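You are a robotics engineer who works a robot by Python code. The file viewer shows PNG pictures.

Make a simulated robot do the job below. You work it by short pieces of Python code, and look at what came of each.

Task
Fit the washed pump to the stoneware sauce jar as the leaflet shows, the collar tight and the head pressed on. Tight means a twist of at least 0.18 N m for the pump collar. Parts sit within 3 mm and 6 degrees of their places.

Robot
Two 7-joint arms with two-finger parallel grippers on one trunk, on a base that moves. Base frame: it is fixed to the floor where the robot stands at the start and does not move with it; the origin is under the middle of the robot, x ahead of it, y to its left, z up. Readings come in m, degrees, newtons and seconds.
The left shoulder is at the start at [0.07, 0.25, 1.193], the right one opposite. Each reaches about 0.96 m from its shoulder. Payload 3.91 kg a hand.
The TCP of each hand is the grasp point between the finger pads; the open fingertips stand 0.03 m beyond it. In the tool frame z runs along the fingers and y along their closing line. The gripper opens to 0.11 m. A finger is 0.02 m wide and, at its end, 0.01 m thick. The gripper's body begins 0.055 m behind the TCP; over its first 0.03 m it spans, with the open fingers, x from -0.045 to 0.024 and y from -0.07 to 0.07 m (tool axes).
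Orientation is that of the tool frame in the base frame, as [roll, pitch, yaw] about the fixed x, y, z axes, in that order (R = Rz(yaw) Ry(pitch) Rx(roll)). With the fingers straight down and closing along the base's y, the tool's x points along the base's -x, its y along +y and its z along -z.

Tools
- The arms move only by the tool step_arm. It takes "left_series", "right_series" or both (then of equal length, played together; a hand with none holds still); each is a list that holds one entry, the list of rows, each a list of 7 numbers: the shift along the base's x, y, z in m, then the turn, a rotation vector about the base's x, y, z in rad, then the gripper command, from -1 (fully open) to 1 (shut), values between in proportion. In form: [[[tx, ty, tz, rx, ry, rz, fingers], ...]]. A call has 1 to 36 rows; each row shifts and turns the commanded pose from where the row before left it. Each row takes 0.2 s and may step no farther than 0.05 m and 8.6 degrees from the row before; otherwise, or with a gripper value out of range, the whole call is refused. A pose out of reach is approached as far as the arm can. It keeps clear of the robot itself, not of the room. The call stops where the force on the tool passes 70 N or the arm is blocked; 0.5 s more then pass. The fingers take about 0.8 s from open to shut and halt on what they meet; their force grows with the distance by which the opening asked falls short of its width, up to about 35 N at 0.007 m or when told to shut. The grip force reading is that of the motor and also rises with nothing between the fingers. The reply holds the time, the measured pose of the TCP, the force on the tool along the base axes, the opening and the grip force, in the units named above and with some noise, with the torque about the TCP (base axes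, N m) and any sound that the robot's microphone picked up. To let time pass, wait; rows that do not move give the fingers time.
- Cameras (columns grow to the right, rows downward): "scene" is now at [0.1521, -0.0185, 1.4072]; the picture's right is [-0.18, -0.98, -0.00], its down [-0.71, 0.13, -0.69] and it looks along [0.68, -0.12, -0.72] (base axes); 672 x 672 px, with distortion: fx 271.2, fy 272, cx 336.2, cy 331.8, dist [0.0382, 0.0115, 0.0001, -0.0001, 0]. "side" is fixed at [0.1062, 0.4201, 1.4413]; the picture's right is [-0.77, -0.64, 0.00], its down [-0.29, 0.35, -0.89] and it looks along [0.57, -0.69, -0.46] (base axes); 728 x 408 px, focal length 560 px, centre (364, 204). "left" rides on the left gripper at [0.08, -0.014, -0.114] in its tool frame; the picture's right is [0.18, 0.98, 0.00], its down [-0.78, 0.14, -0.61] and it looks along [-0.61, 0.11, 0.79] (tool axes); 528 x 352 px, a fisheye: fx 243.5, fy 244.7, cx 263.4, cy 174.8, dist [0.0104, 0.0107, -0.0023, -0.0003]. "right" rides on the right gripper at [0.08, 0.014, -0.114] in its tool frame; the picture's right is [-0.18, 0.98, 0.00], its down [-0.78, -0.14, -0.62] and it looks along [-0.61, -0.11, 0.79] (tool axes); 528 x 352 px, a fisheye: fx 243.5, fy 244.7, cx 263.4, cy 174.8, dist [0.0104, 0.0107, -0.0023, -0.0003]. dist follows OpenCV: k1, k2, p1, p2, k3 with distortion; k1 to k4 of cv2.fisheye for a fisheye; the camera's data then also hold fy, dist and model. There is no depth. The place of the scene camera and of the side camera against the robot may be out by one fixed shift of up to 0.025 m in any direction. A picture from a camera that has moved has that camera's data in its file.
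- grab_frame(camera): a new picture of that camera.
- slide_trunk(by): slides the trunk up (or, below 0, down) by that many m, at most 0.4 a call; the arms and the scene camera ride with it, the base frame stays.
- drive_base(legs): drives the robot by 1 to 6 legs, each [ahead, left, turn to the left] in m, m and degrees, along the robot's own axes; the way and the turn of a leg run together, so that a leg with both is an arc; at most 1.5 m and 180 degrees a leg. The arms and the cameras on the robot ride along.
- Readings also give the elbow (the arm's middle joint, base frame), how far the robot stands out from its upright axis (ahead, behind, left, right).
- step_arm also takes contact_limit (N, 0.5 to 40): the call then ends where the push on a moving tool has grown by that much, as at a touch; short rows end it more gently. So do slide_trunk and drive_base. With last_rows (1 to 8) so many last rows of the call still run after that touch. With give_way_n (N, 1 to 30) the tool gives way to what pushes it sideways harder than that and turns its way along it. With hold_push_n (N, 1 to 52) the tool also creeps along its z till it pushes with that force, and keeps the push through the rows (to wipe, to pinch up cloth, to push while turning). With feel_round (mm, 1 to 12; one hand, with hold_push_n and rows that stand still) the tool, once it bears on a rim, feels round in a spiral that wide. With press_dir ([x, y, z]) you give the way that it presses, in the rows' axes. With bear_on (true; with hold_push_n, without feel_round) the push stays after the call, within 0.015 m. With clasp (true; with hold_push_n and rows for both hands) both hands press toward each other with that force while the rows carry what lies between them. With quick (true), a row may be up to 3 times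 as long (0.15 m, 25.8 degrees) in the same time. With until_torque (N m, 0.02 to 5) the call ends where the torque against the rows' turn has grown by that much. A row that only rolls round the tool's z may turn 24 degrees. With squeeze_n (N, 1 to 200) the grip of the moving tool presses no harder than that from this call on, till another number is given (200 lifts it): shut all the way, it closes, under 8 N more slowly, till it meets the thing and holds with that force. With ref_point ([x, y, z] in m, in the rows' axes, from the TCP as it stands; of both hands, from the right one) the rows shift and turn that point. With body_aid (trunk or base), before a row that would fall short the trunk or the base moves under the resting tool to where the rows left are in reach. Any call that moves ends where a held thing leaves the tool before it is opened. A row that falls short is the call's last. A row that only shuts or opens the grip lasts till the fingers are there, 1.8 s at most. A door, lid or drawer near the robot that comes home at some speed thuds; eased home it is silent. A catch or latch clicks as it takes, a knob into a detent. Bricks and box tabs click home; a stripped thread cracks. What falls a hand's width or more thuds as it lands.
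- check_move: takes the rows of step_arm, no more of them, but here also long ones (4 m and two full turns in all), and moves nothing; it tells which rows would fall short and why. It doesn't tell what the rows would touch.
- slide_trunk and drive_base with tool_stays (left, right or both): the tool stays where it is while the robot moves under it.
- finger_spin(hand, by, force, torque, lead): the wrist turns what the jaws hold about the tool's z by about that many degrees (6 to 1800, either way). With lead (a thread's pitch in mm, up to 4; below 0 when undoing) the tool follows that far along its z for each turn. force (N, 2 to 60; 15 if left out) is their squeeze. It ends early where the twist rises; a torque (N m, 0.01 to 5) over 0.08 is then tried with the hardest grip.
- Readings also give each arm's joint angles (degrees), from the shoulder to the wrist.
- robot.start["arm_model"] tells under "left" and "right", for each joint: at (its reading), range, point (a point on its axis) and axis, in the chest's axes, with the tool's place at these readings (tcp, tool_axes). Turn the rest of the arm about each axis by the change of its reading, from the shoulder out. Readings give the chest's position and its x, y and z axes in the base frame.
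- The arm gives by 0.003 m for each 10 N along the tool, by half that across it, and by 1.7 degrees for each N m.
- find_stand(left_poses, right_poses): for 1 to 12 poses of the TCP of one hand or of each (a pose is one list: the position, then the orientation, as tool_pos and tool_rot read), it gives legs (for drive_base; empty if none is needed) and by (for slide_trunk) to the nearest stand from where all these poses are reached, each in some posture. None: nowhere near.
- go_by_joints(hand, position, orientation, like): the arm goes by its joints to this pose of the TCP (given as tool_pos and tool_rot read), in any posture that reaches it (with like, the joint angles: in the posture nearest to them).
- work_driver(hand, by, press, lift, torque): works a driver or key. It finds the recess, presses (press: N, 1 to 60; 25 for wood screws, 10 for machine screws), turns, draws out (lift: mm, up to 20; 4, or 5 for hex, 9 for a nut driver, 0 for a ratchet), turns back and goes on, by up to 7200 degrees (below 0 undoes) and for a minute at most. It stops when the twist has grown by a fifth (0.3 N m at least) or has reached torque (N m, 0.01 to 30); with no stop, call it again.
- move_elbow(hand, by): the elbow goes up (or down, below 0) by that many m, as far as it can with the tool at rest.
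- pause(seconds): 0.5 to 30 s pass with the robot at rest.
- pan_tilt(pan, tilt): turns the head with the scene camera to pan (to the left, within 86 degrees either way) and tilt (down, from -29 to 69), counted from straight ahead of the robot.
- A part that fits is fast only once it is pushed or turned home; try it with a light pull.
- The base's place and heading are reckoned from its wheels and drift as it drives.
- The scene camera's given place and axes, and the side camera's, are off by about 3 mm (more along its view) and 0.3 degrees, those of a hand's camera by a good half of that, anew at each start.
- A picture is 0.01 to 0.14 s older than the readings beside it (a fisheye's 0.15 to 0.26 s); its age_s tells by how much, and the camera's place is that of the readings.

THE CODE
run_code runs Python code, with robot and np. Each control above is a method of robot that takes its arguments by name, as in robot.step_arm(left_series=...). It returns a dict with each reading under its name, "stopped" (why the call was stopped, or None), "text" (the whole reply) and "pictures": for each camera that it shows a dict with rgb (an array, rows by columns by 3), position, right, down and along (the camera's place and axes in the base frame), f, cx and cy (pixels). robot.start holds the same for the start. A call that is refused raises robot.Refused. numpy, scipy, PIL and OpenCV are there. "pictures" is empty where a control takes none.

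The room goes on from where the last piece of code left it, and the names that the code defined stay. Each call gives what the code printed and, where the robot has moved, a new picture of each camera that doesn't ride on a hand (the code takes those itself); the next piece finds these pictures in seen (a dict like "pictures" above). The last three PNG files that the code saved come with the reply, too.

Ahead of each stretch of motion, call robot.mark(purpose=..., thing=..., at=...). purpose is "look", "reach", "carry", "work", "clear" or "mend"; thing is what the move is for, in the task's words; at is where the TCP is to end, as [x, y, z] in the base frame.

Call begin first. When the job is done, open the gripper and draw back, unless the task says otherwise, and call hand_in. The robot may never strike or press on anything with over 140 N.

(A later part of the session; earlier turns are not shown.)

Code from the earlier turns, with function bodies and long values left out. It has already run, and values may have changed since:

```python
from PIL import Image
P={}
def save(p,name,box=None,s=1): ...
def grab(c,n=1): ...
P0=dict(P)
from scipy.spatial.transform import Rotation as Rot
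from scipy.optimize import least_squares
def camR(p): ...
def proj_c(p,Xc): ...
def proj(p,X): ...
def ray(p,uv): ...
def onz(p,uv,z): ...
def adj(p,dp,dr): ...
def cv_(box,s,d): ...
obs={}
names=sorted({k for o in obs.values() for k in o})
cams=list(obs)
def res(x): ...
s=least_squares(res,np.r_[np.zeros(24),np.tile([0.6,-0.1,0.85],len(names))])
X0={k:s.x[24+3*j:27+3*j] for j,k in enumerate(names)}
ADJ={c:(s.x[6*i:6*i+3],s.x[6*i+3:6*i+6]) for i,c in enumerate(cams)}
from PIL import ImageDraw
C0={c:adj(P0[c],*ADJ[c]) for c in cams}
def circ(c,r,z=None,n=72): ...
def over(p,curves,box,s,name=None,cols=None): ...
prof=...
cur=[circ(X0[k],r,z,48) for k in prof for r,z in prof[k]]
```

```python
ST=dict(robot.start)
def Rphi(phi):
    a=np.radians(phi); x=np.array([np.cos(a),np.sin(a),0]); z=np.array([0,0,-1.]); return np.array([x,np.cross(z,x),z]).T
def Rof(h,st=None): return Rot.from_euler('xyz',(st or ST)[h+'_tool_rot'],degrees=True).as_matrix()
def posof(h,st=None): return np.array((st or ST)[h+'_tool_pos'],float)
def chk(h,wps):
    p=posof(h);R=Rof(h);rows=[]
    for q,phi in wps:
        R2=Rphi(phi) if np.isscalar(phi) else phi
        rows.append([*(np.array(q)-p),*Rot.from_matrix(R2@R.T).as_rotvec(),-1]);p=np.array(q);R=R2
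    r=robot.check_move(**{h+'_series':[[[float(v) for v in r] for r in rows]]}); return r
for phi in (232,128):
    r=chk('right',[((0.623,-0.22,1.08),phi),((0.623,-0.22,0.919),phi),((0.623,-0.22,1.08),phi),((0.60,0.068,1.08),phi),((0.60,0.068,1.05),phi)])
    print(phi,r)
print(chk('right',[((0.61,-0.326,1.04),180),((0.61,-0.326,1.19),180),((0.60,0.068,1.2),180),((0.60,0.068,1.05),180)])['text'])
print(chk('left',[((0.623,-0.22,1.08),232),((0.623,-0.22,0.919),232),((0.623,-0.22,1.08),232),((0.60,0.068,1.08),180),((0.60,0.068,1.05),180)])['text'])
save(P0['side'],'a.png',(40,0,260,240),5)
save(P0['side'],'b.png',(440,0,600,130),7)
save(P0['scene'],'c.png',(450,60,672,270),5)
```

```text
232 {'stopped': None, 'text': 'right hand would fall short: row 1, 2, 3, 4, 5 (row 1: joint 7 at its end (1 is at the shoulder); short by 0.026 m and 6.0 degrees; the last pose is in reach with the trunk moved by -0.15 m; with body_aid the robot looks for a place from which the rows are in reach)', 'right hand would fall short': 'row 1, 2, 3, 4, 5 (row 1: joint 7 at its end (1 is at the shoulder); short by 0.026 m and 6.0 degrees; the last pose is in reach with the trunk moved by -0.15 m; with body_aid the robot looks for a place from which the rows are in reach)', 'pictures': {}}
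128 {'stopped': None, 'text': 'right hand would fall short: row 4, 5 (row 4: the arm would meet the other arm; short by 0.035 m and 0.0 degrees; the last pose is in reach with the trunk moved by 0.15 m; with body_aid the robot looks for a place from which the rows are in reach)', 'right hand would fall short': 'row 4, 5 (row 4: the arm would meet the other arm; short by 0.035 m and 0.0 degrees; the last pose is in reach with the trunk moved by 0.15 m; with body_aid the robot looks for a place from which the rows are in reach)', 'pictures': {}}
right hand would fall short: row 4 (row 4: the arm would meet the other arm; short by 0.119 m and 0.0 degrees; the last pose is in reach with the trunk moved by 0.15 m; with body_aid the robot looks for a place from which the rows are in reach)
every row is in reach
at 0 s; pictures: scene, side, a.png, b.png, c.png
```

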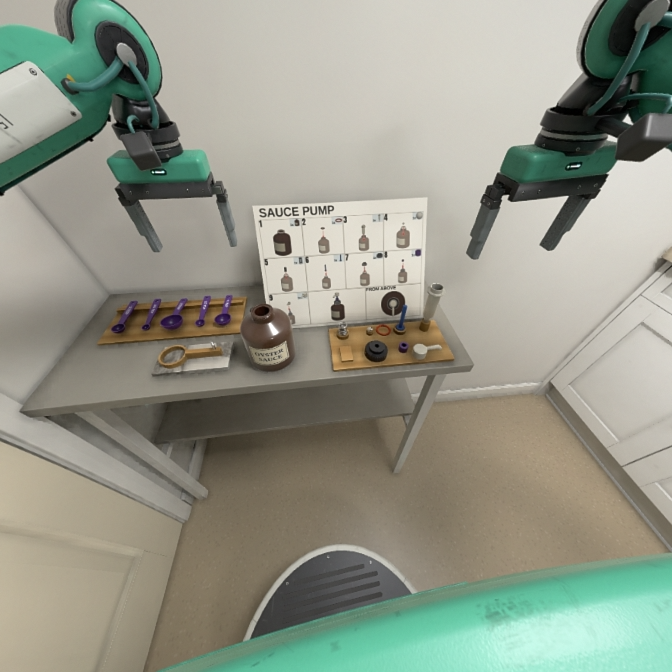

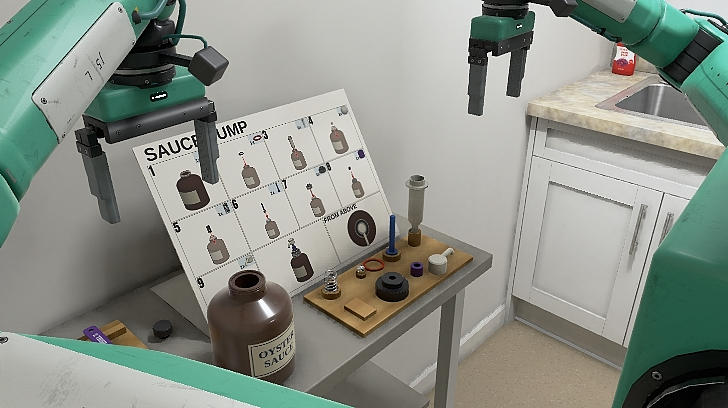

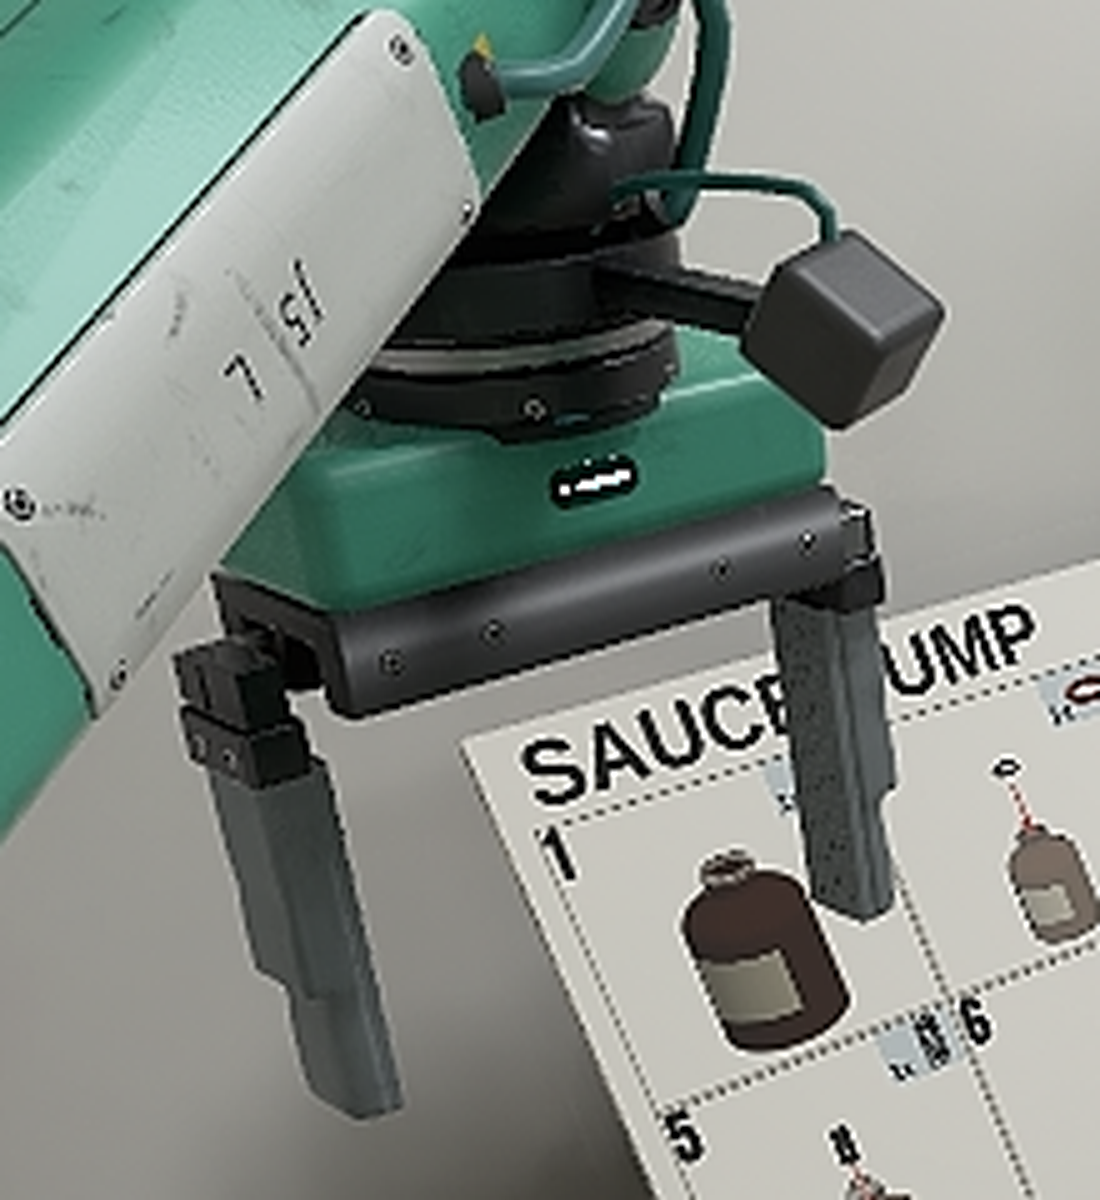

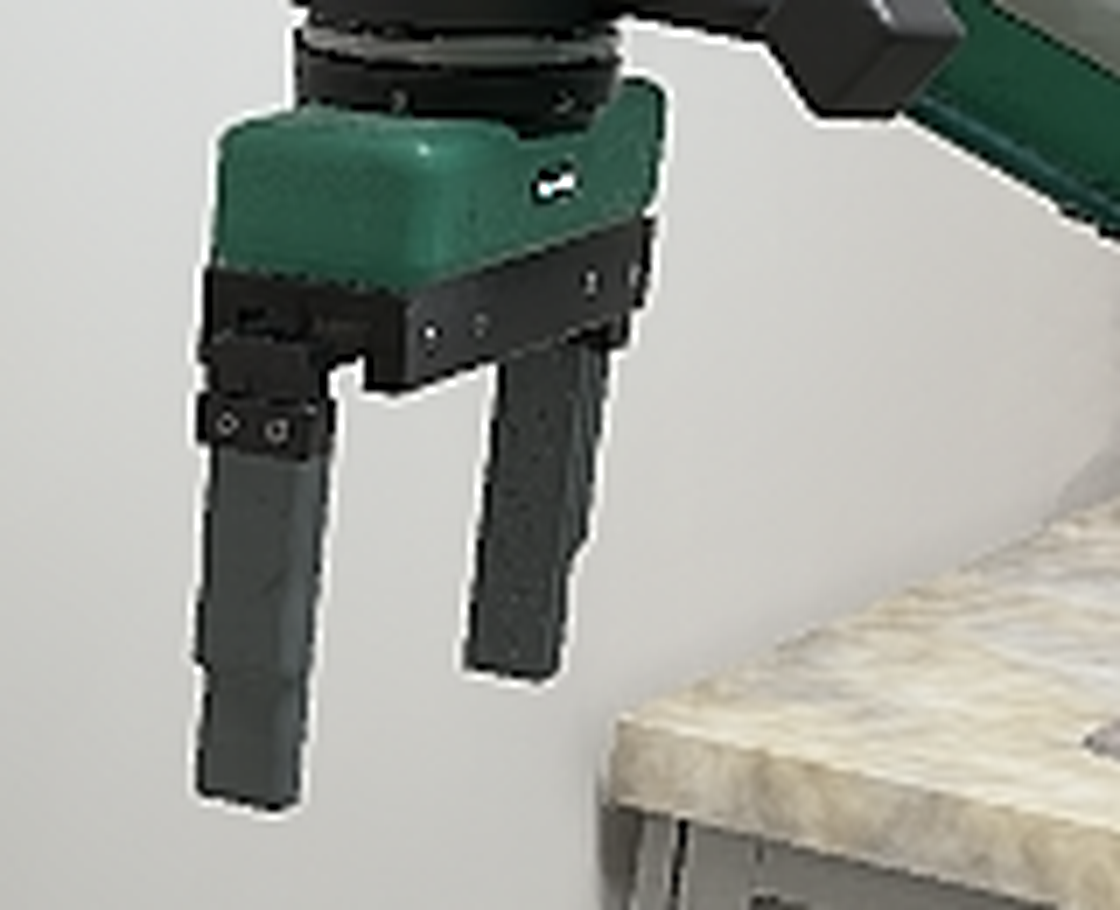

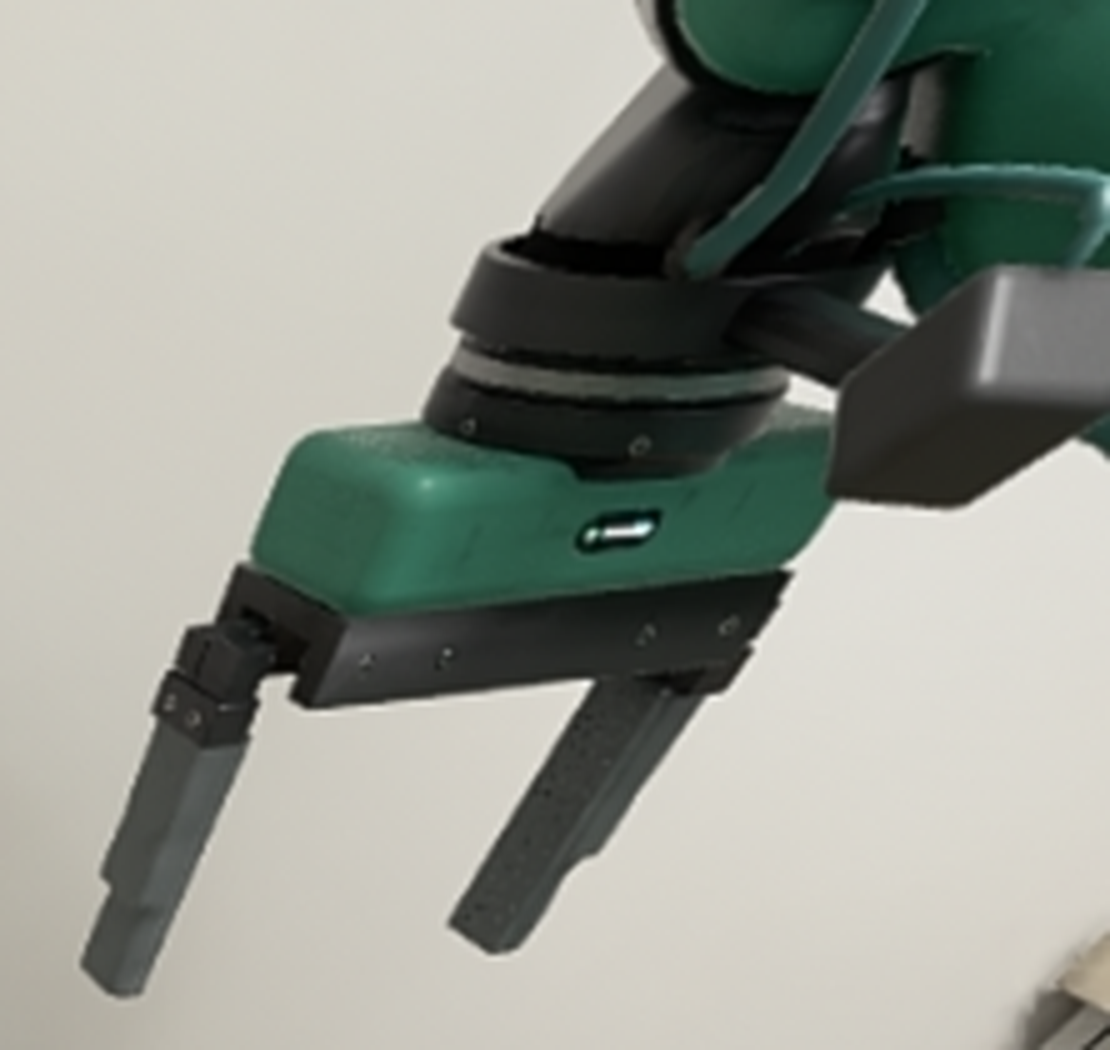

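```python
for n,uv,z in [('tableNL',(22,411),0.879),('tableFL',(110,293),0.879),('tableNR',(473,366),0.879),('doorfloor',(190,515),0),('doorfloor2',(140,660),0),('wallfloor',(500,397),0),('leafBR',(422.5,318.5),0.879),('leafBL',(295,328.5),0.879)]:
    print(n,onz(C0['scene'],uv,z))
print(onz(C0['left'],(458,82),0.879))
# hand model overlay check
def toolpts(h,pts,st=None): return posof(h,st)+np.atleast_2d(pts)@Rof(h,st).T
def fingers(h,st=None,w=None):
    w=((st or ST)[h+'_gripper_width'] if w is None else w)/2; out=[]
    for s in(1,-1):
        out.append(toolpts(h,[[.01,s*w,0],[.01,s*w,.03],[-.01,s*w,.03],[-.01,s*w,0]],st))
        out.append(toolpts(h,[[.01,s*w,.03],[.01,s*(w+.01),.03],[-.01,s*(w+.01),.03],[-.01,s*w,.03]],st))
    return out
over(P0['right'],fingers('right'),(100,80,420,240),4,'a.png')
over(C0['side'],fingers('right')+fingers('left'),(60,30,560,240),3,'b.png')
over(C0['scene'],fingers('right')+fingers('left'),(100,170,620,280),3,'c.png')
```

```text
tableNL [0.546  0.5579 0.879 ]
tableFL [0.9297 0.5429 0.879 ]
tableNR [ 0.4808 -0.3966  0.879 ]
doorfloor [0.5254 0.5638 0.    ]
doorfloor2 [0.1673 0.6274 0.    ]
wallfloor [ 0.8026 -1.0753  0.    ]
leafBR [ 0.656  -0.3443  0.879 ]
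leafBL [0.6809 0.0094 0.879 ]
[0.5453 0.5604 0.879 ]
at 0 s; pictures: a.png, b.png, c.png
```

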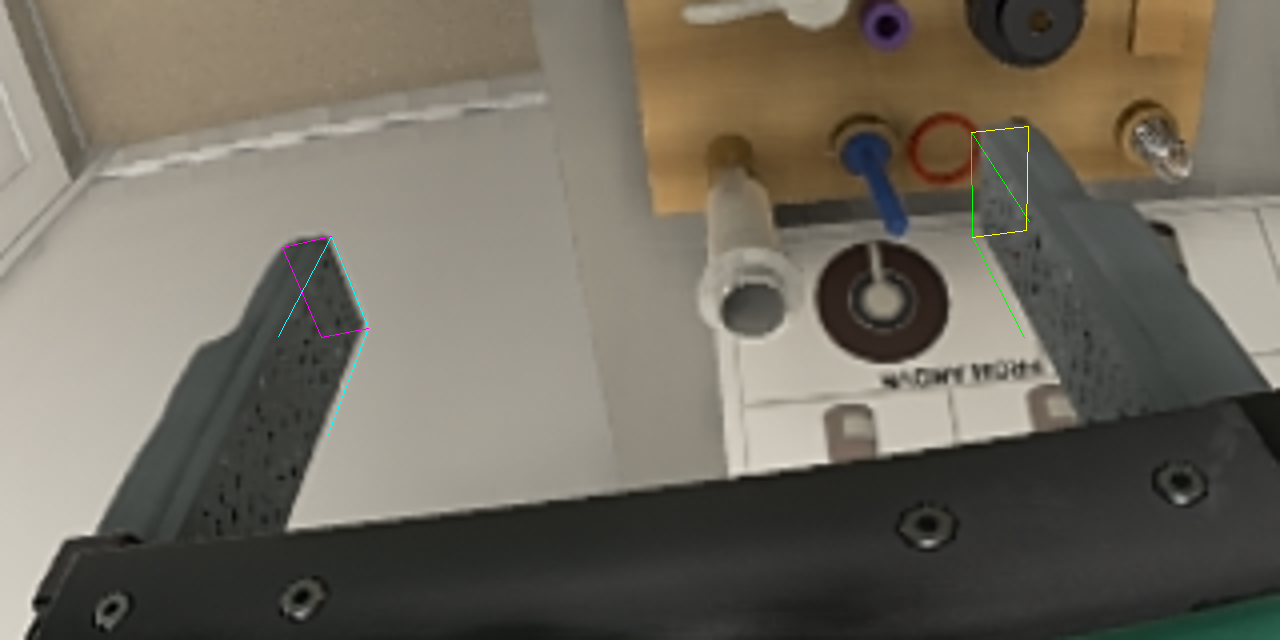

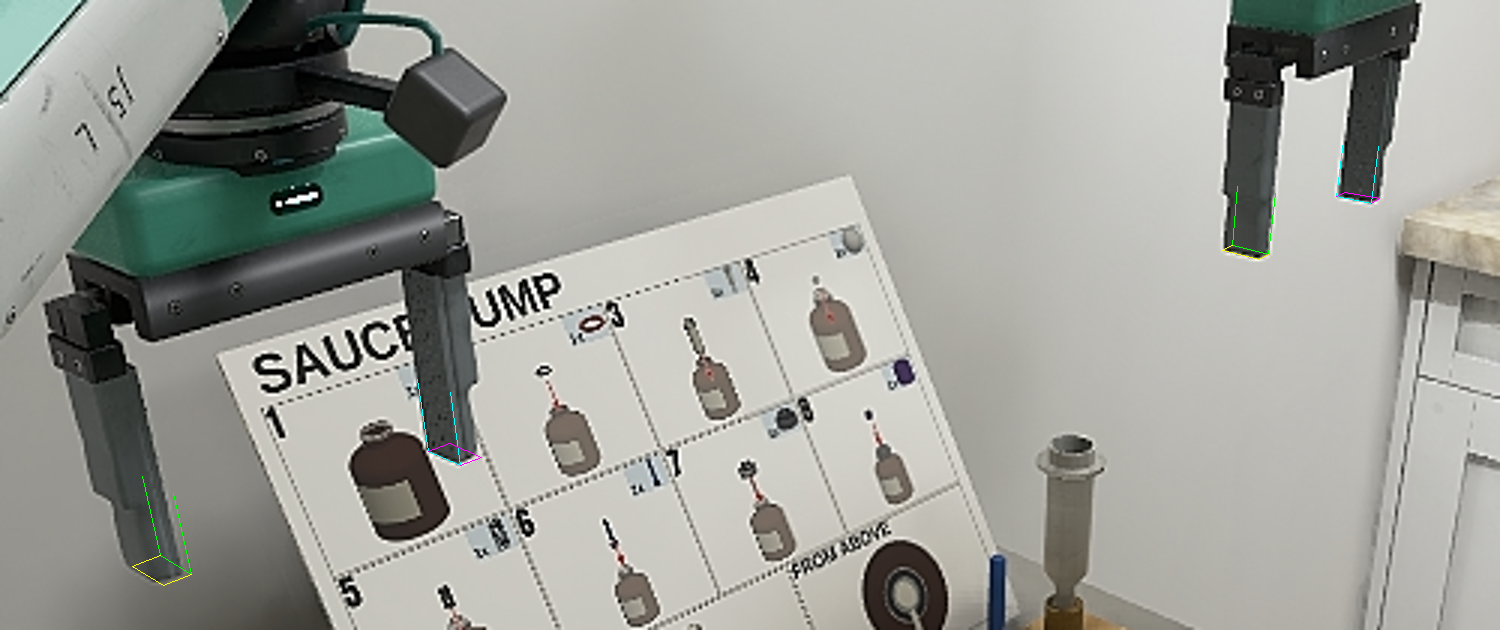

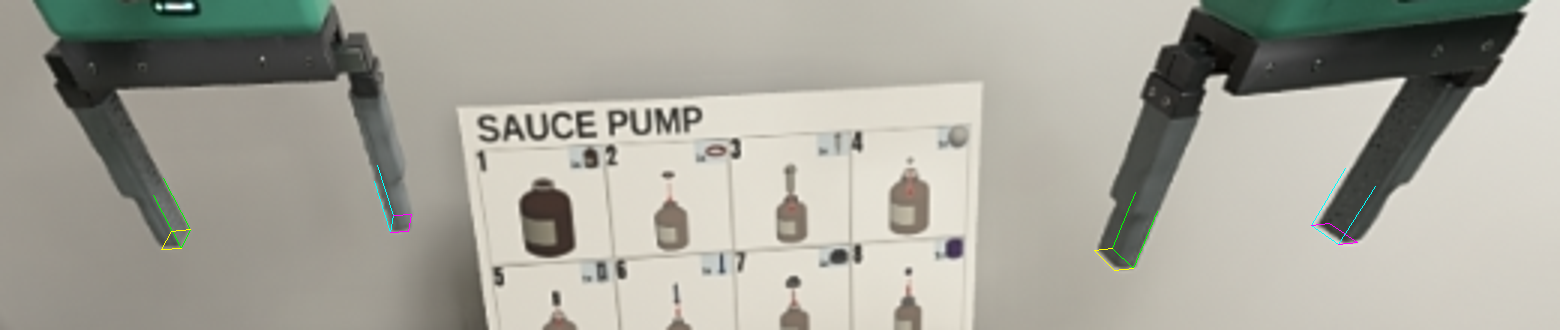

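```python
from scipy.spatial.transform import Slerp
from scipy.ndimage import gaussian_filter1d
G={'left':-1.0,'right':-1.0}
def gw(w): return float(np.clip(1-2*w/0.11,-1,1))
def plan(h,wps,v=0.04,va=7.5,n=None,smooth=0.012):
    """wps: (pos, phi|R|None, grip|None); returns smooth rows from the measured pose"""
    ps=[posof(h)];Rs=[Rof(h)];gs=[G[h]]
    for w in wps:
        ps.append(np.array(w[0],float))
        Rs.append(Rs[-1] if len(w)<2 or w[1] is None else (Rphi(w[1]) if np.isscalar(w[1]) else w[1]))
        gs.append(gs[-1] if len(w)<3 or w[2] is None else w[2])
    L=[max(np.linalg.norm(ps[i+1]-ps[i])/v,np.degrees(Rot.from_matrix(Rs[i+1]@Rs[i].T).magnitude())/va,1e-3) for i in range(len(ps)-1)]
    S=np.r_[0,np.cumsum(L)]; T=S[-1]
    N=n or max(2,int(np.ceil(T+1.6)))
    wt=np.ones(N)
    if N>=5: wt[[0,-1]]=0.4; wt[[1,-2]]=0.8
    elif N>=3: wt[[0,-1]]=0.6
    s=np.r_[0,np.cumsum(wt)]/wt.sum()*T; s[-1]=T
    M=600; sd=np.linspace(0,T,M); D=np.array([np.interp(sd,S,np.array(ps)[:,k]) for k in range(3)]).T
    if len(wps)>1:
        E=np.r_[2*D[0]-D[:0:-1],D,2*D[-1]-D[-2::-1]]
        D=gaussian_filter1d(E,min(smooth/v/T*M,M/8),axis=0)[M-1:2*M-1]
    Q=np.array([np.interp(s,sd,D[:,k]) for k in range(3)]).T
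    RR=Slerp(S,Rot.from_matrix(Rs))(np.clip(s,0,T)); gg=np.interp(s,S,gs)
    return [[float(x) for x in (*(Q[i+1]-Q[i]),*(RR[i+1]*RR[i].inv()).as_rotvec(),gg[i+1])] for i in range(N)]
def show(h='right'):
    print('t',ST['t'],'stop:',ST.get('stopped'),'|',{k[len(h)+1:]:(np.round(v,4).tolist()) for k,v in ST.items() if k.startswith(h+'_')})
    for k in ST.get('_extra',[]): print('   ',k,':',ST[k])
BASEKEYS=set(robot.start)
def upd(r):
    ST.update(r); ST['_extra']=[k for k in r if k not in BASEKEYS]; return r
def step(right=None,left=None,quiet=False,**kw):
    a={}
    if right is not None: a['right_series']=[right]
    if left is not None: a['left_series']=[left]
    r=upd(robot.step_arm(**a,**kw))
    if right is not None: G['right']=right[-1][6]
    if left is not None: G['left']=left[-1][6]
    if not quiet:
        for h,x in(('right',right),('left',left)):
            if x is not None: show(h)
    return r
def mark(p,t,at): robot.mark(purpose=p,thing=t,at=[float(x) for x in at])
g=X0['gasket']
rr=plan('right',[((0.60,-0.225,1.09),125,gw(0.055)),((g[0],g[1],1.0),115,gw(0.05))])
ll=plan('left',[((0.72,0.275,1.19),165)],n=len(rr))
print(len(rr),robot.check_move(right_series=[rr],left_series=[ll])['text'])
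# later poses at the jar with the left parked
z=[0,0,0,0,0,0,-1]
ex=[[0,0,0.08,0,0,0,0],[-0.022,0.288,0,0,0,0.8,0],[0,0,-0.03,0,0,0,0],[0,0,0.15,0,0,0.3,0],[0,0,-0.15,0,0,0,0],[0,0,0,0,0,-1.5,0],[0,0,0,0,0,-1.5,0]]
print(robot.check_move(right_series=[rr+ex],left_series=[ll+[z]*len(ex)])['text'])
```

```text
12 every row is in reach
every row is in reach
at 0 s; pictures: scene, side
```

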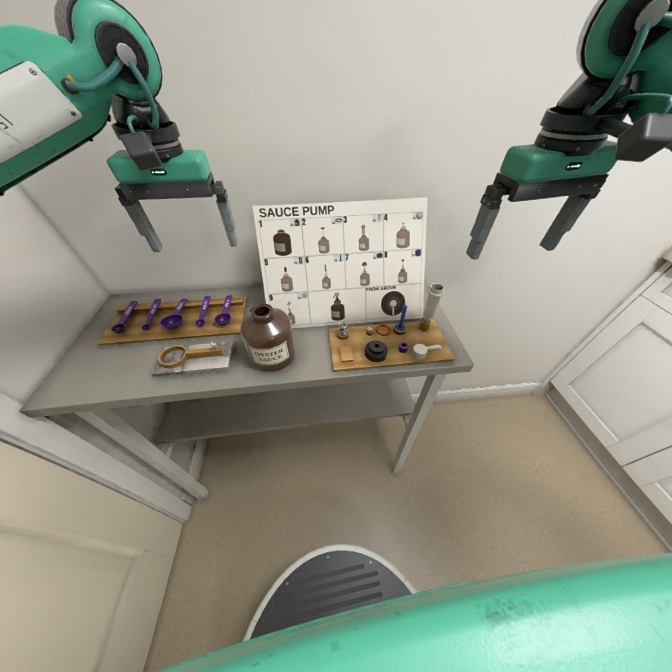

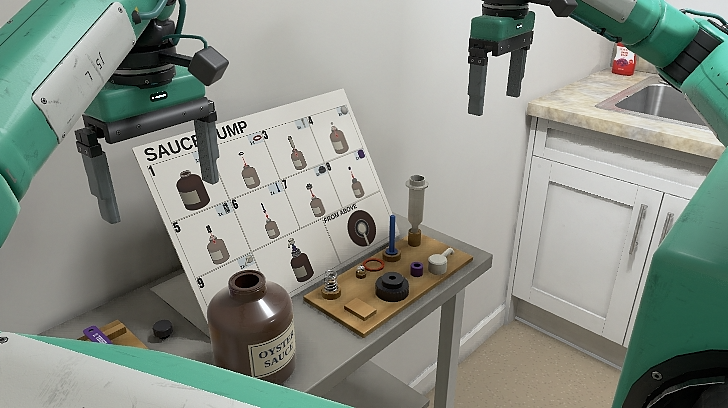

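```python
mark('reach','gasket',(g[0],g[1],0.919))
step(right=rr,left=ll)
V={}
def snap(tag,cs=('right','side','scene','left'),n=6):
    V[tag]={c:grab(c,n) for c in cs}; V[tag]['st']={k:v for k,v in ST.items() if k!='pictures'}; return V[tag]
v=snap('g1')
save(v['right'],'a.png',s=3); save(v['left'],'b.png',s=2)
print(ST['text'])
```

```text
t 3.5 stop: None | {'tool_pos': [0.6227, -0.2199, 1.0019], 'tool_rot': [-179.8, -0.2, 115.1], 'force': [-0.3, -0.2, -0.6], 'torque': [-0.04, -0.02, 0.01], 'gripper_width': 0.0511, 'grip_force': 0.1, 'joint angles': [92.6, 42.2, -93.3, 95.3, -88.2, 88.1, -62.0], 'elbow': [0.382, -0.5039, 1.2023]}
    left joints allow a turn about the tool's z of : [10.0, -340.0]
    right joints allow a turn about the tool's z of : [230.0, -110.0]
t 3.5 stop: None | {'tool_pos': [0.7193, 0.2762, 1.1915], 'tool_rot': [-179.9, 0.0, 165.0], 'force': [-0.9, -0.2, -0.4], 'torque': [0.01, 0.0, 0.03], 'gripper_width': 0.1097, 'grip_force': 0.1, 'joint angles': [105.0, 33.2, -86.9, 64.7, -83.3, 105.3, -162.3], 'elbow': [0.4037, 0.4522, 1.2855]}
    left joints allow a turn about the tool's z of : [10.0, -340.0]
    right joints allow a turn about the tool's z of : [230.0, -110.0]
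t: 3.5
left_tool_pos: [0.7193, 0.2762, 1.1915]
left_tool_rot: [-179.9, 0.0, 165.0]
left_force: [-0.9, -0.2, -0.4]
left_torque: [0.01, 0.0, 0.03]
left_gripper_width: 0.1097
left_grip_force: 0.1
left_joint angles: [105.0, 33.2, -86.9, 64.7, -83.3, 105.3, -162.3]
left_elbow: [0.4037, 0.4522, 1.2855]
right_tool_pos: [0.6227, -0.2199, 1.0019]
right_tool_rot: [-179.8, -0.2, 115.1]
right_force: [-0.3, -0.2, -0.6]
right_torque: [-0.04, -0.02, 0.01]
right_gripper_width: 0.0511
right_grip_force: 0.1
right_joint angles: [92.6, 42.2, -93.3, 95.3, -88.2, 88.1, -62.0]
right_elbow: [0.382, -0.5039, 1.2023]
left joints allow a turn about the tool's z of: [10.0, -340.0]
right joints allow a turn about the tool's z of: [230.0, -110.0]
trunk travel left (down, up): [-0.628, 0.312]
robot x, y, heading: [-0.0016, -0.0027, 0.2]
stands out: [0.774, 0.29, 0.526, 0.578]
chest position: [0.0051, 0.0, 1.1935]
chest axes: [[1.0, 0.0, -0.0045], [0.0, 1.0, 0.0001], [0.0045, -0.0001, 1.0]]
head pan, tilt: [-10.2, 45.8]
at 4 s; pictures: scene, side, a.png, b.png
```

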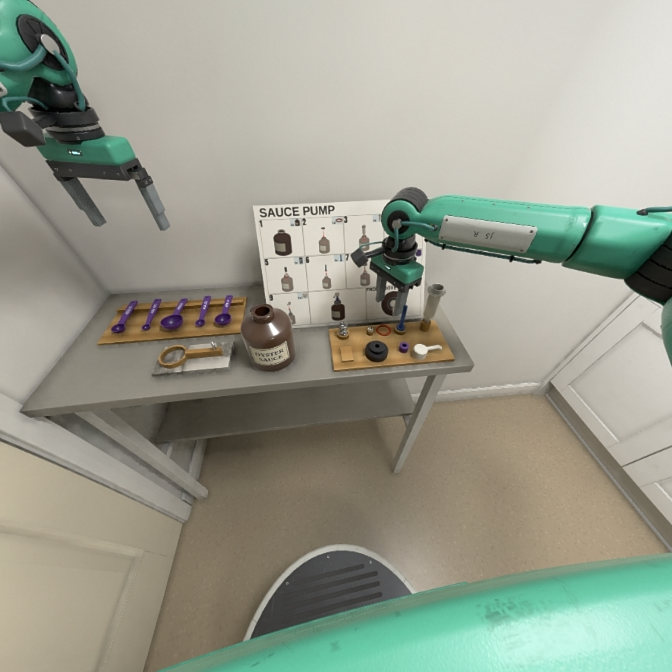

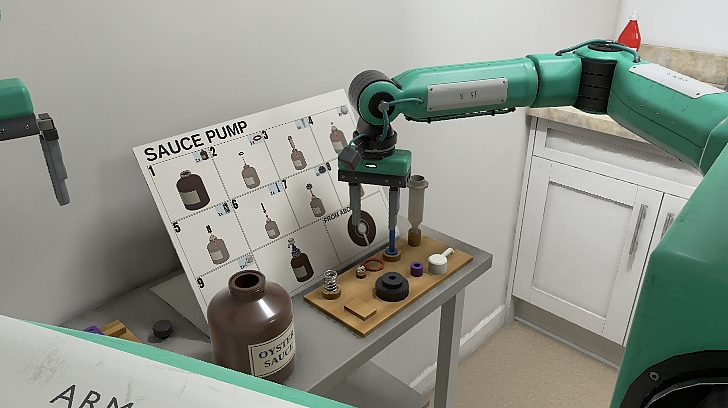

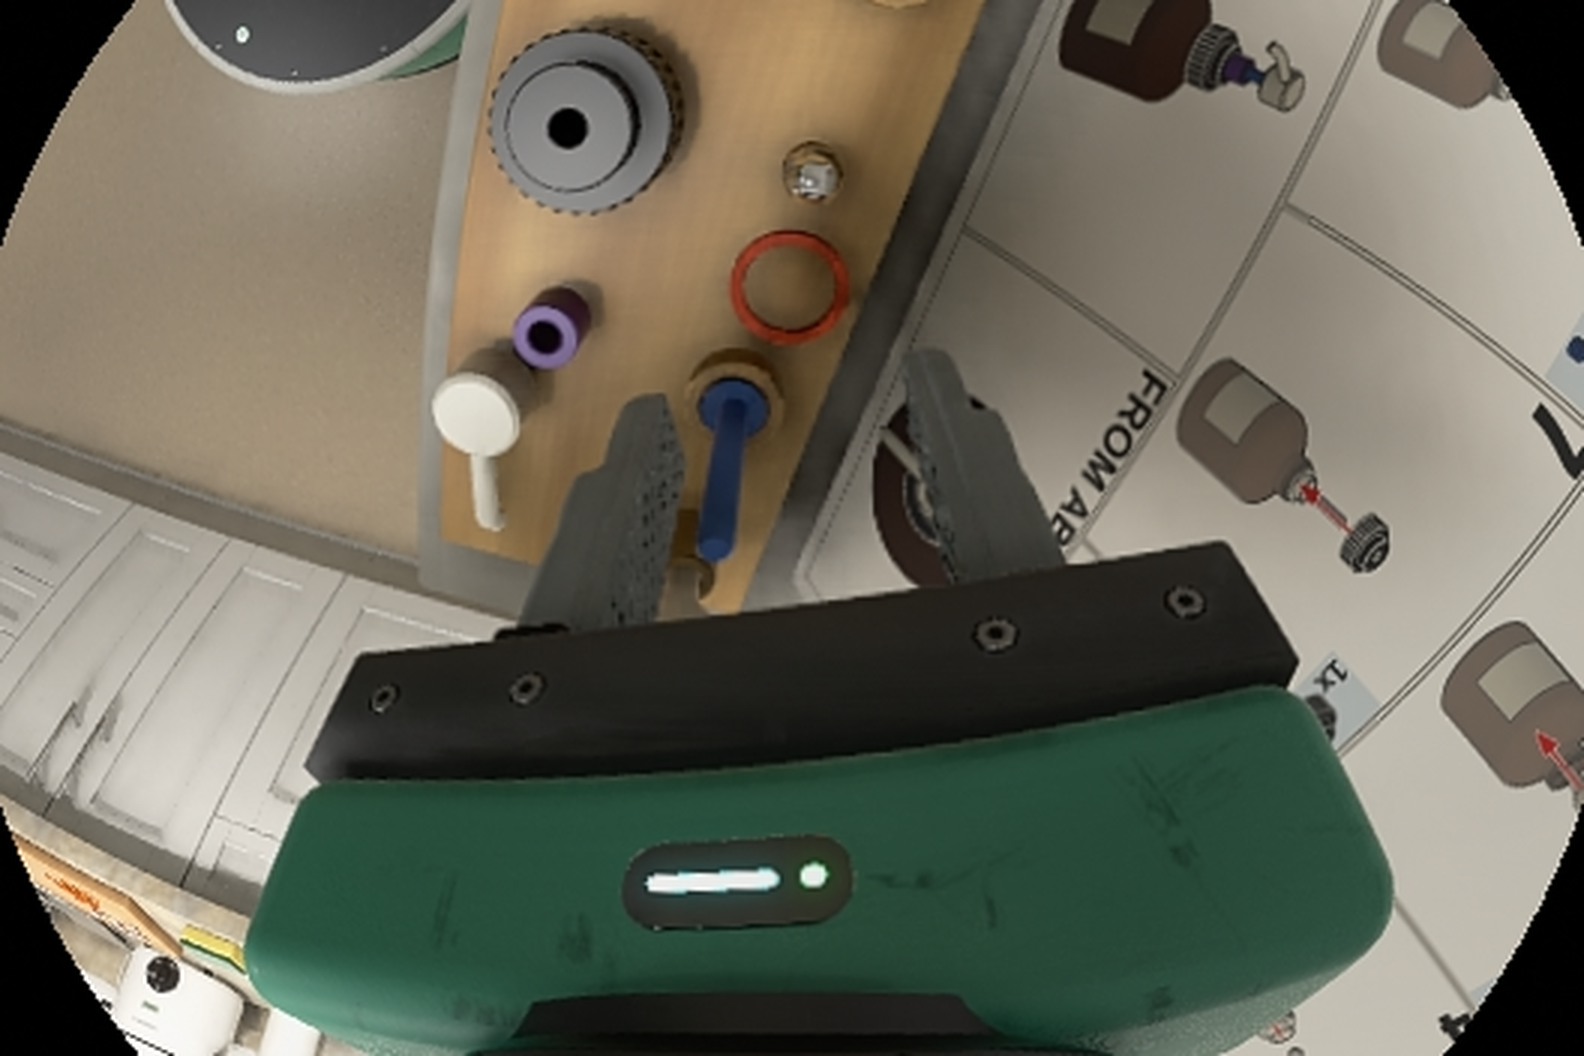

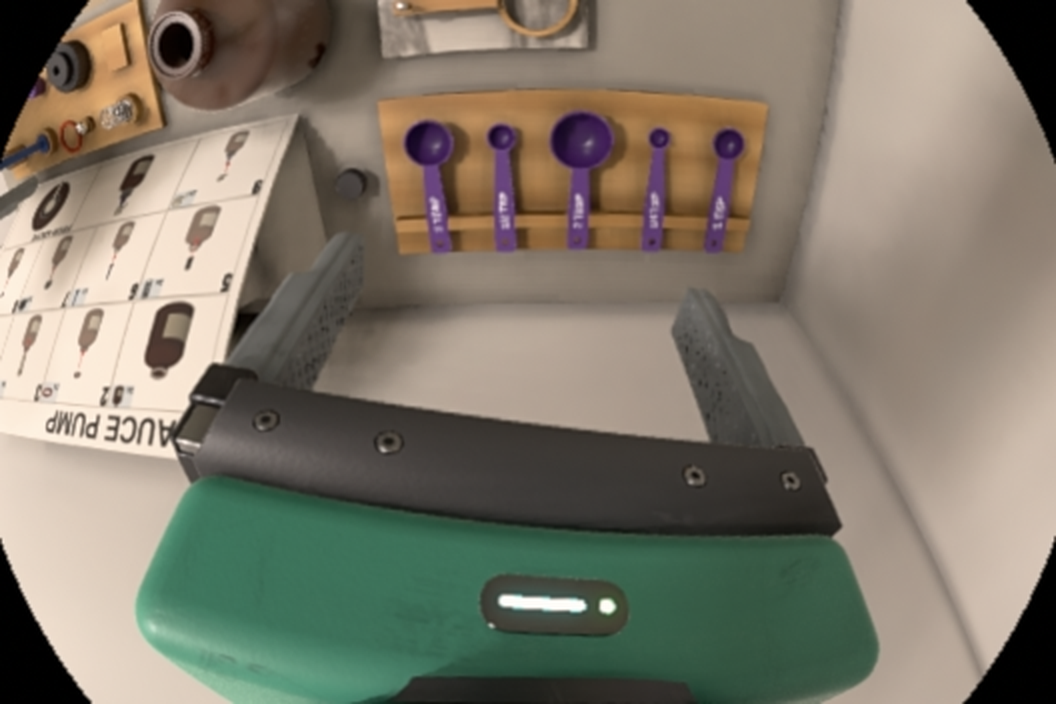

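```python
def adjc(p,dp,dr):
    R=camR(p); return adj(p,R@dp,R@dr)
HE={c:(camR(P0[c]).T@ADJ[c][0],camR(P0[c]).T@ADJ[c][1]) for c in cams}
pts=[X0[k][None] for k in X0]
over(adjc(v['right'],*HE['right']),pts,(135,0,315,200),6,'a.png')
over(adjc(v['left'],*HE['left']),pts,(0,0,180,110),7,'b.png')
save(v['scene'],'c.png',(340,220,460,345),9)
for i in range(3):
    p=grab('right'); print(p['position'],p['along'],p['right'])
print((v['right']['position']-posof('right'))@Rof('right'), Rof('right').T@camR(v['right']))
print((P0['right']['position']-posof('right',robot.start))@Rof('right',robot.start), Rof('right',robot.start).T@camR(P0['right']))
```

```text
[ 0.6023 -0.1414  1.1158] [ 0.1533 -0.5928 -0.7907] [ 0.9668  0.2555 -0.0041]
[ 0.6023 -0.1414  1.1158] [ 0.1533 -0.5928 -0.7907] [ 0.9668  0.2555 -0.0041]
[ 0.6023 -0.1414  1.1158] [ 0.1533 -0.5928 -0.7907] [ 0.9668  0.2555 -0.0041]
[ 0.0801  0.0144 -0.1137] [[-0.1787 -0.7762 -0.6046]
 [ 0.9839 -0.141  -0.1099]
 [ 0.0001 -0.6145  0.7889]]
[ 0.0792  0.015  -0.1137] [[-0.1775 -0.7752 -0.6062]
 [ 0.9841 -0.1396 -0.1096]
 [ 0.0003 -0.616   0.7877]]
at 4 s; pictures: a.png, b.png, c.png
```

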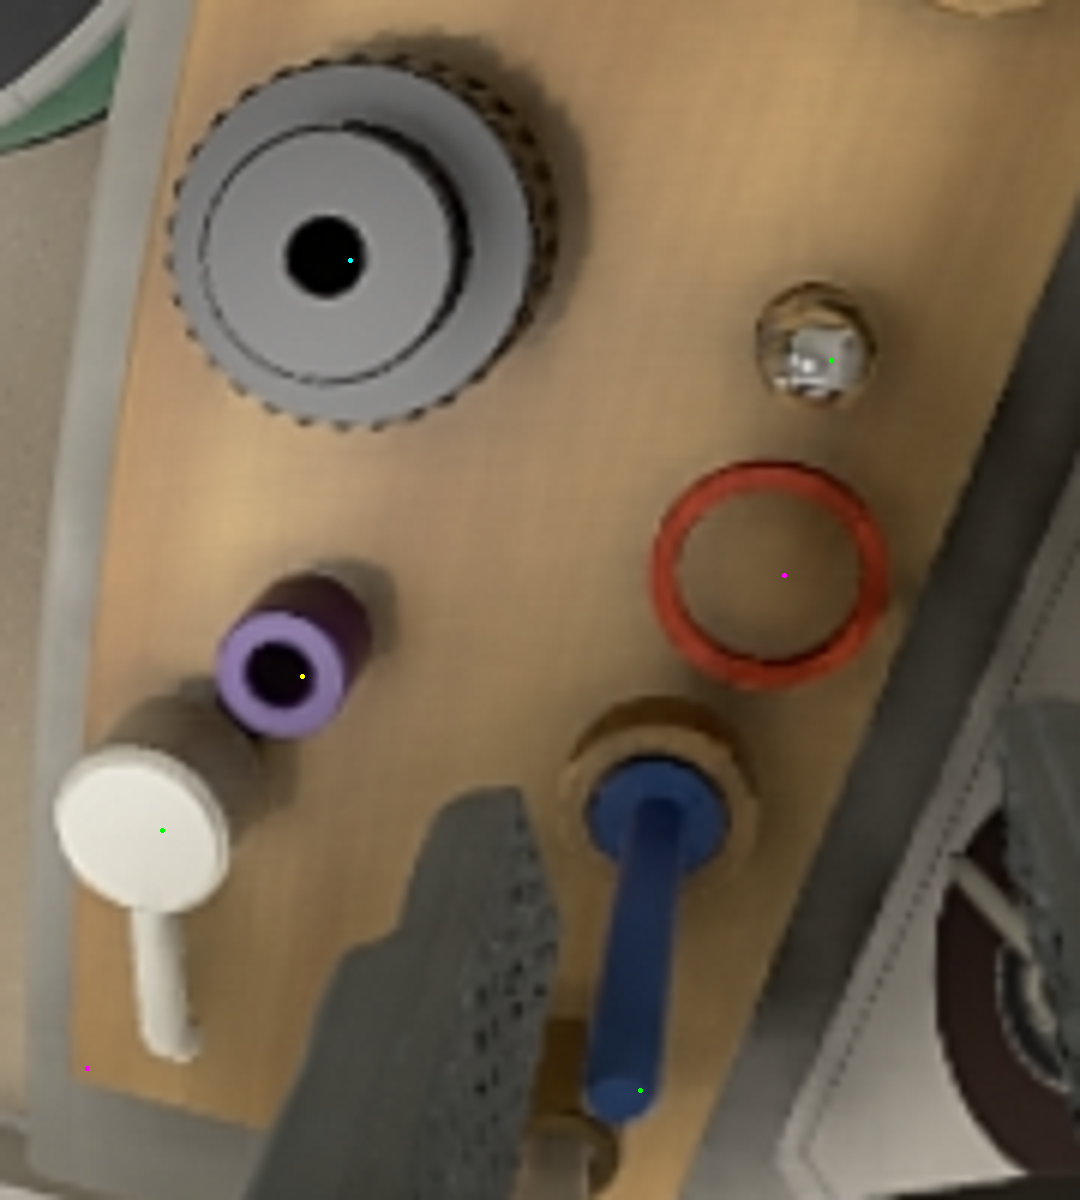

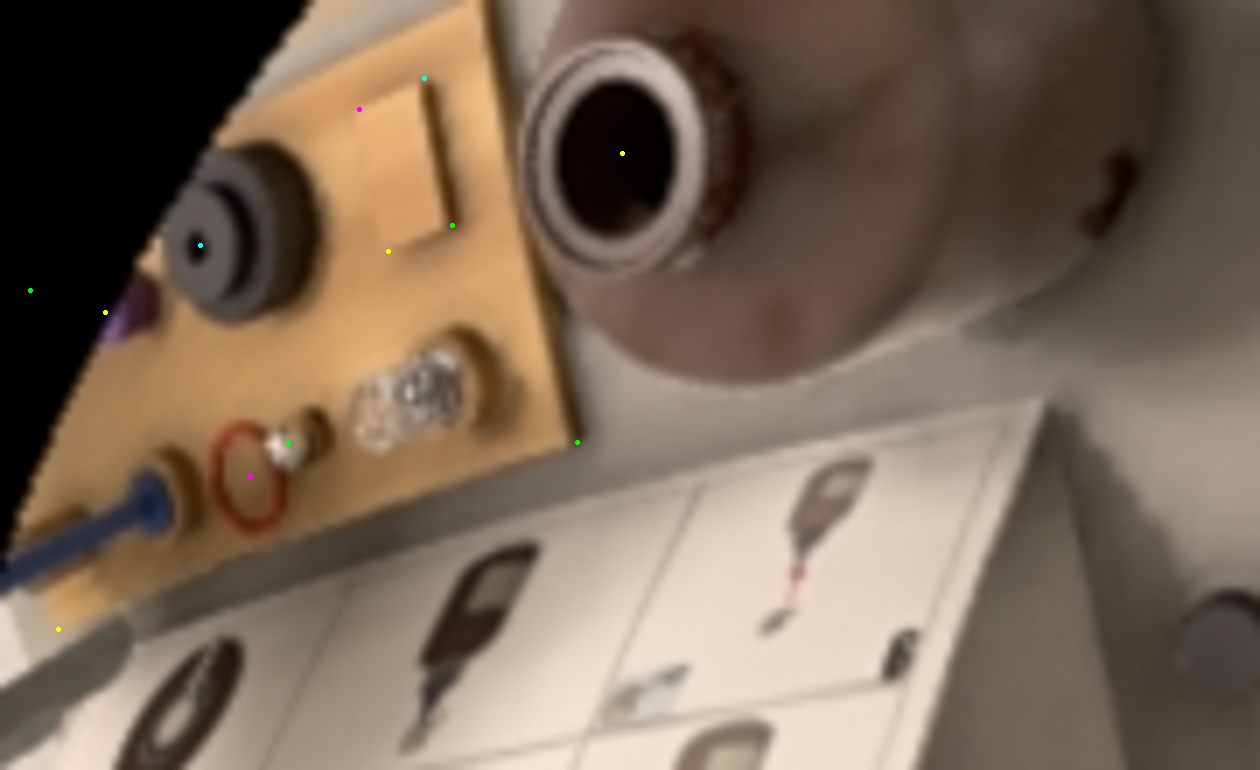

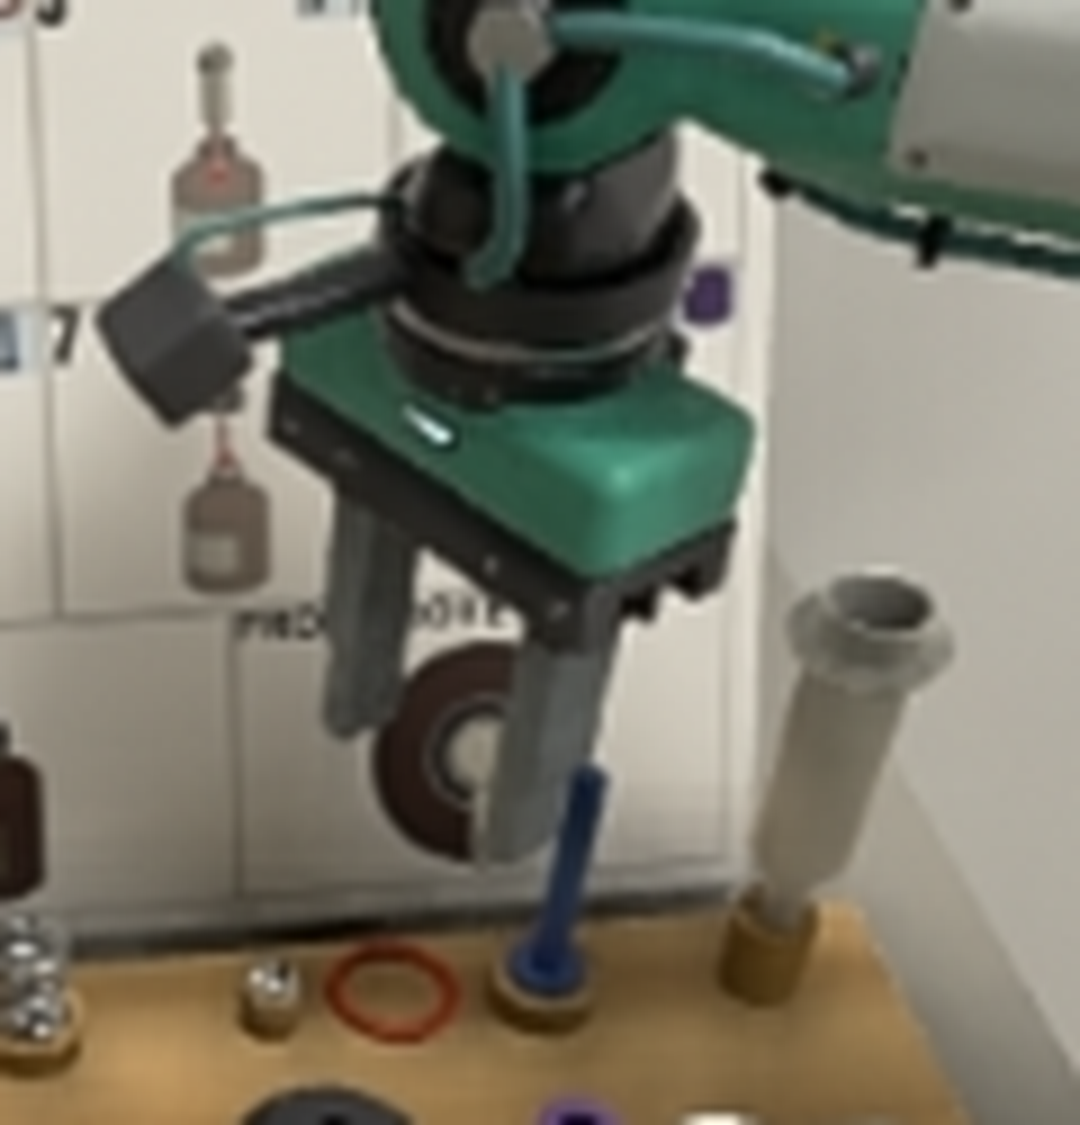

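```python
OB=[(c,P0[c],obs[c]) for c in cams]
OB.append(('right',v['right'],cv_((135,0),6,dict(collar=(326,256),spacer=(281,675),head=(139,830),gasket=(769,577),plunger=(621,1098),ball=(816,356),bNR=(73,1078)))))
OB.append(('left',v['left'],cv_((0,0),7,dict(collar=(196,248),gasket=(249,477),ball=(285,447),jar=(615,157),bFL=(569,445)))))
# points fixed in the tool frame, seen by the right camera
TP=[([.01,-.0255,.03],np.array([135+519/6,789/6]),1.0),([.01,.0255,.03],np.array([135+997/6,706/6]),1.0),
    ([.01,-.055,.03],np.array([100+329/4,80+237/4]),1.0),([.01,.055,.03],np.array([100+976/4,80+129/4]),1.0),
    ([-.01,-.055,.03],np.array([100+365/4,80+325/4]),1.0),([-.01,.055,.03],np.array([100+980/4,80+228/4]),1.0)]
SC=np.array([(384,697),(527,688),(997,634),(1184,601)])/3
KN=[] # (cam,pic,world point,uv,sigma)
def bundle(verbose=True):
    global HE,X,PA
    nm=sorted({k for _,_,o in OB for k in o}); n0=24+6+6*len(OB)
    pr=dict(P0['right']); pr['position']=np.array([.08,.0143,-.114]); M=np.array([[-0.1784,-0.7759,-0.6052],[0.984,-0.1406,-0.1098],[0,-0.615,0.7885]]); pr['right'],pr['down'],pr['along']=M.T
    def res(x):
        r=[]; he={c:(x[6*i:6*i+3],x[6*i+3:6*i+6]) for i,c in enumerate(cams)}; XX=x[n0:].reshape(-1,3)
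        for c in cams:
            hand=c in('left','right'); r+=list(he[c][0]/(0.0018 if hand else 0.012))+list(he[c][1]/np.radians(0.2 if hand else 0.3))
        for i,(c,p,o) in enumerate(OB):
            e=x[30+6*i:36+6*i]; q=adjc(p,he[c][0]+e[:3],he[c][1]+e[3:])
            r+=list(((proj(q,XX[[nm.index(k) for k in o]])-np.array(list(o.values())))/0.4).ravel())
            r+=list(e[:3]/(0.0005 if c!='side' else 1e-5))+list(e[3:]/np.radians(0.08 if c!='side' else 1e-3))
        q=adjc(pr,*he['right']); a,b,sx,sz,fx,fy=x[24:30]
        for pt,uv,sg in TP: r+=list((proj(q,np.array(pt)+np.sign(pt)*[fx,fy,0])[0]-uv)/sg)
        r+=[fx/.001,fy/.001,(sx-.024)/.001]
        r+=list(((proj(q,np.array([[sx,-a,sz],[sx,-b,sz],[sx,b,sz],[sx,a,sz]]))-SC)/0.7).ravel())
        for c,p,pt,uv,sg in KN: r+=list((proj(adjc(p,*he[c]),pt)[0]-uv)/sg)
        return np.array(r)
    x0=np.r_[np.zeros(24),[.05,.03,.024,-.065,0,0],np.zeros(6*len(OB)),np.concatenate([X.get(k,np.array([.6,-.1,.95])) for k in nm])]
    s=least_squares(res,x0,x_scale=0.001); x=s.x
    HE={c:(x[6*i:6*i+3],x[6*i+3:6*i+6]) for i,c in enumerate(cams)}; X={k:x[n0+3*j:n0+3+3*j] for j,k in enumerate(nm)}; PA=x[30:n0].reshape(-1,6)
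    if verbose:
        print('cost',s.cost,len(s.fun)-len(x),x[24:30])
        for c in cams: print(c,HE[c][0],np.degrees(HE[c][1]))
        for k in nm: print(k,X[k])
        print(np.c_[PA[:,:3]*1000,np.degrees(PA[:,3:])].round(2))
X=dict(X0)
bundle()
def cam(v,c): return adjc(v[c],*HE[c])
```

```text
cost 20.03171122845909 109 [ 0.0456  0.0252  0.0236 -0.0646 -0.0005  0.0007]
right [0.0005 0.0011 0.0018] [-0.0193  0.0022  0.1276]
left [ 0.0004 -0.0018 -0.002 ] [-0.0155 -0.1522  0.0203]
scene [-0.006   0.0021  0.004 ] [-0.2148 -0.1972  0.0787]
side [-0.008   0.0035  0.0012] [-0.1633 -0.0283  0.0288]
bFL [ 0.6539 -0.078   0.8897]
bFR [ 0.6359 -0.3663  0.8898]
bNL [ 0.5211 -0.0694  0.8893]
bNR [ 0.5032 -0.3574  0.8892]
ball [ 0.6185 -0.1803  0.9054]
barrel [ 0.6091 -0.3244  1.0256]
collar [ 0.5511 -0.1782  0.9185]
gasket [ 0.6217 -0.2187  0.8925]
head [ 0.5286 -0.2767  0.9137]
jar [0.5997 0.0681 1.0245]
lTL [0.8296 0.066  1.146 ]
lTR [ 0.8058 -0.3543  1.144 ]
pFL [ 0.5809 -0.0938  0.8982]
pFR [ 0.579  -0.1213  0.8981]
pNL [ 0.5375 -0.0916  0.8975]
pNR [ 0.5358 -0.1191  0.8975]
plunger [ 0.6138 -0.2603  0.9749]
spacer [ 0.5498 -0.2463  0.9084]
[[ 0.12  0.18  0.01 -0.02 -0.01  0.01]
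 [-0.06 -0.02 -0.1  -0.02 -0.03 -0.01]
 [-0.01  0.    0.01 -0.02 -0.01  0.01]
 [-0.    0.    0.   -0.   -0.    0.  ]
 [-0.03  0.03  0.18  0.01  0.    0.01]
 [ 0.1  -0.12 -0.05  0.02  0.    0.02]]
at 4 s; pictures: none, as the robot has not moved
```

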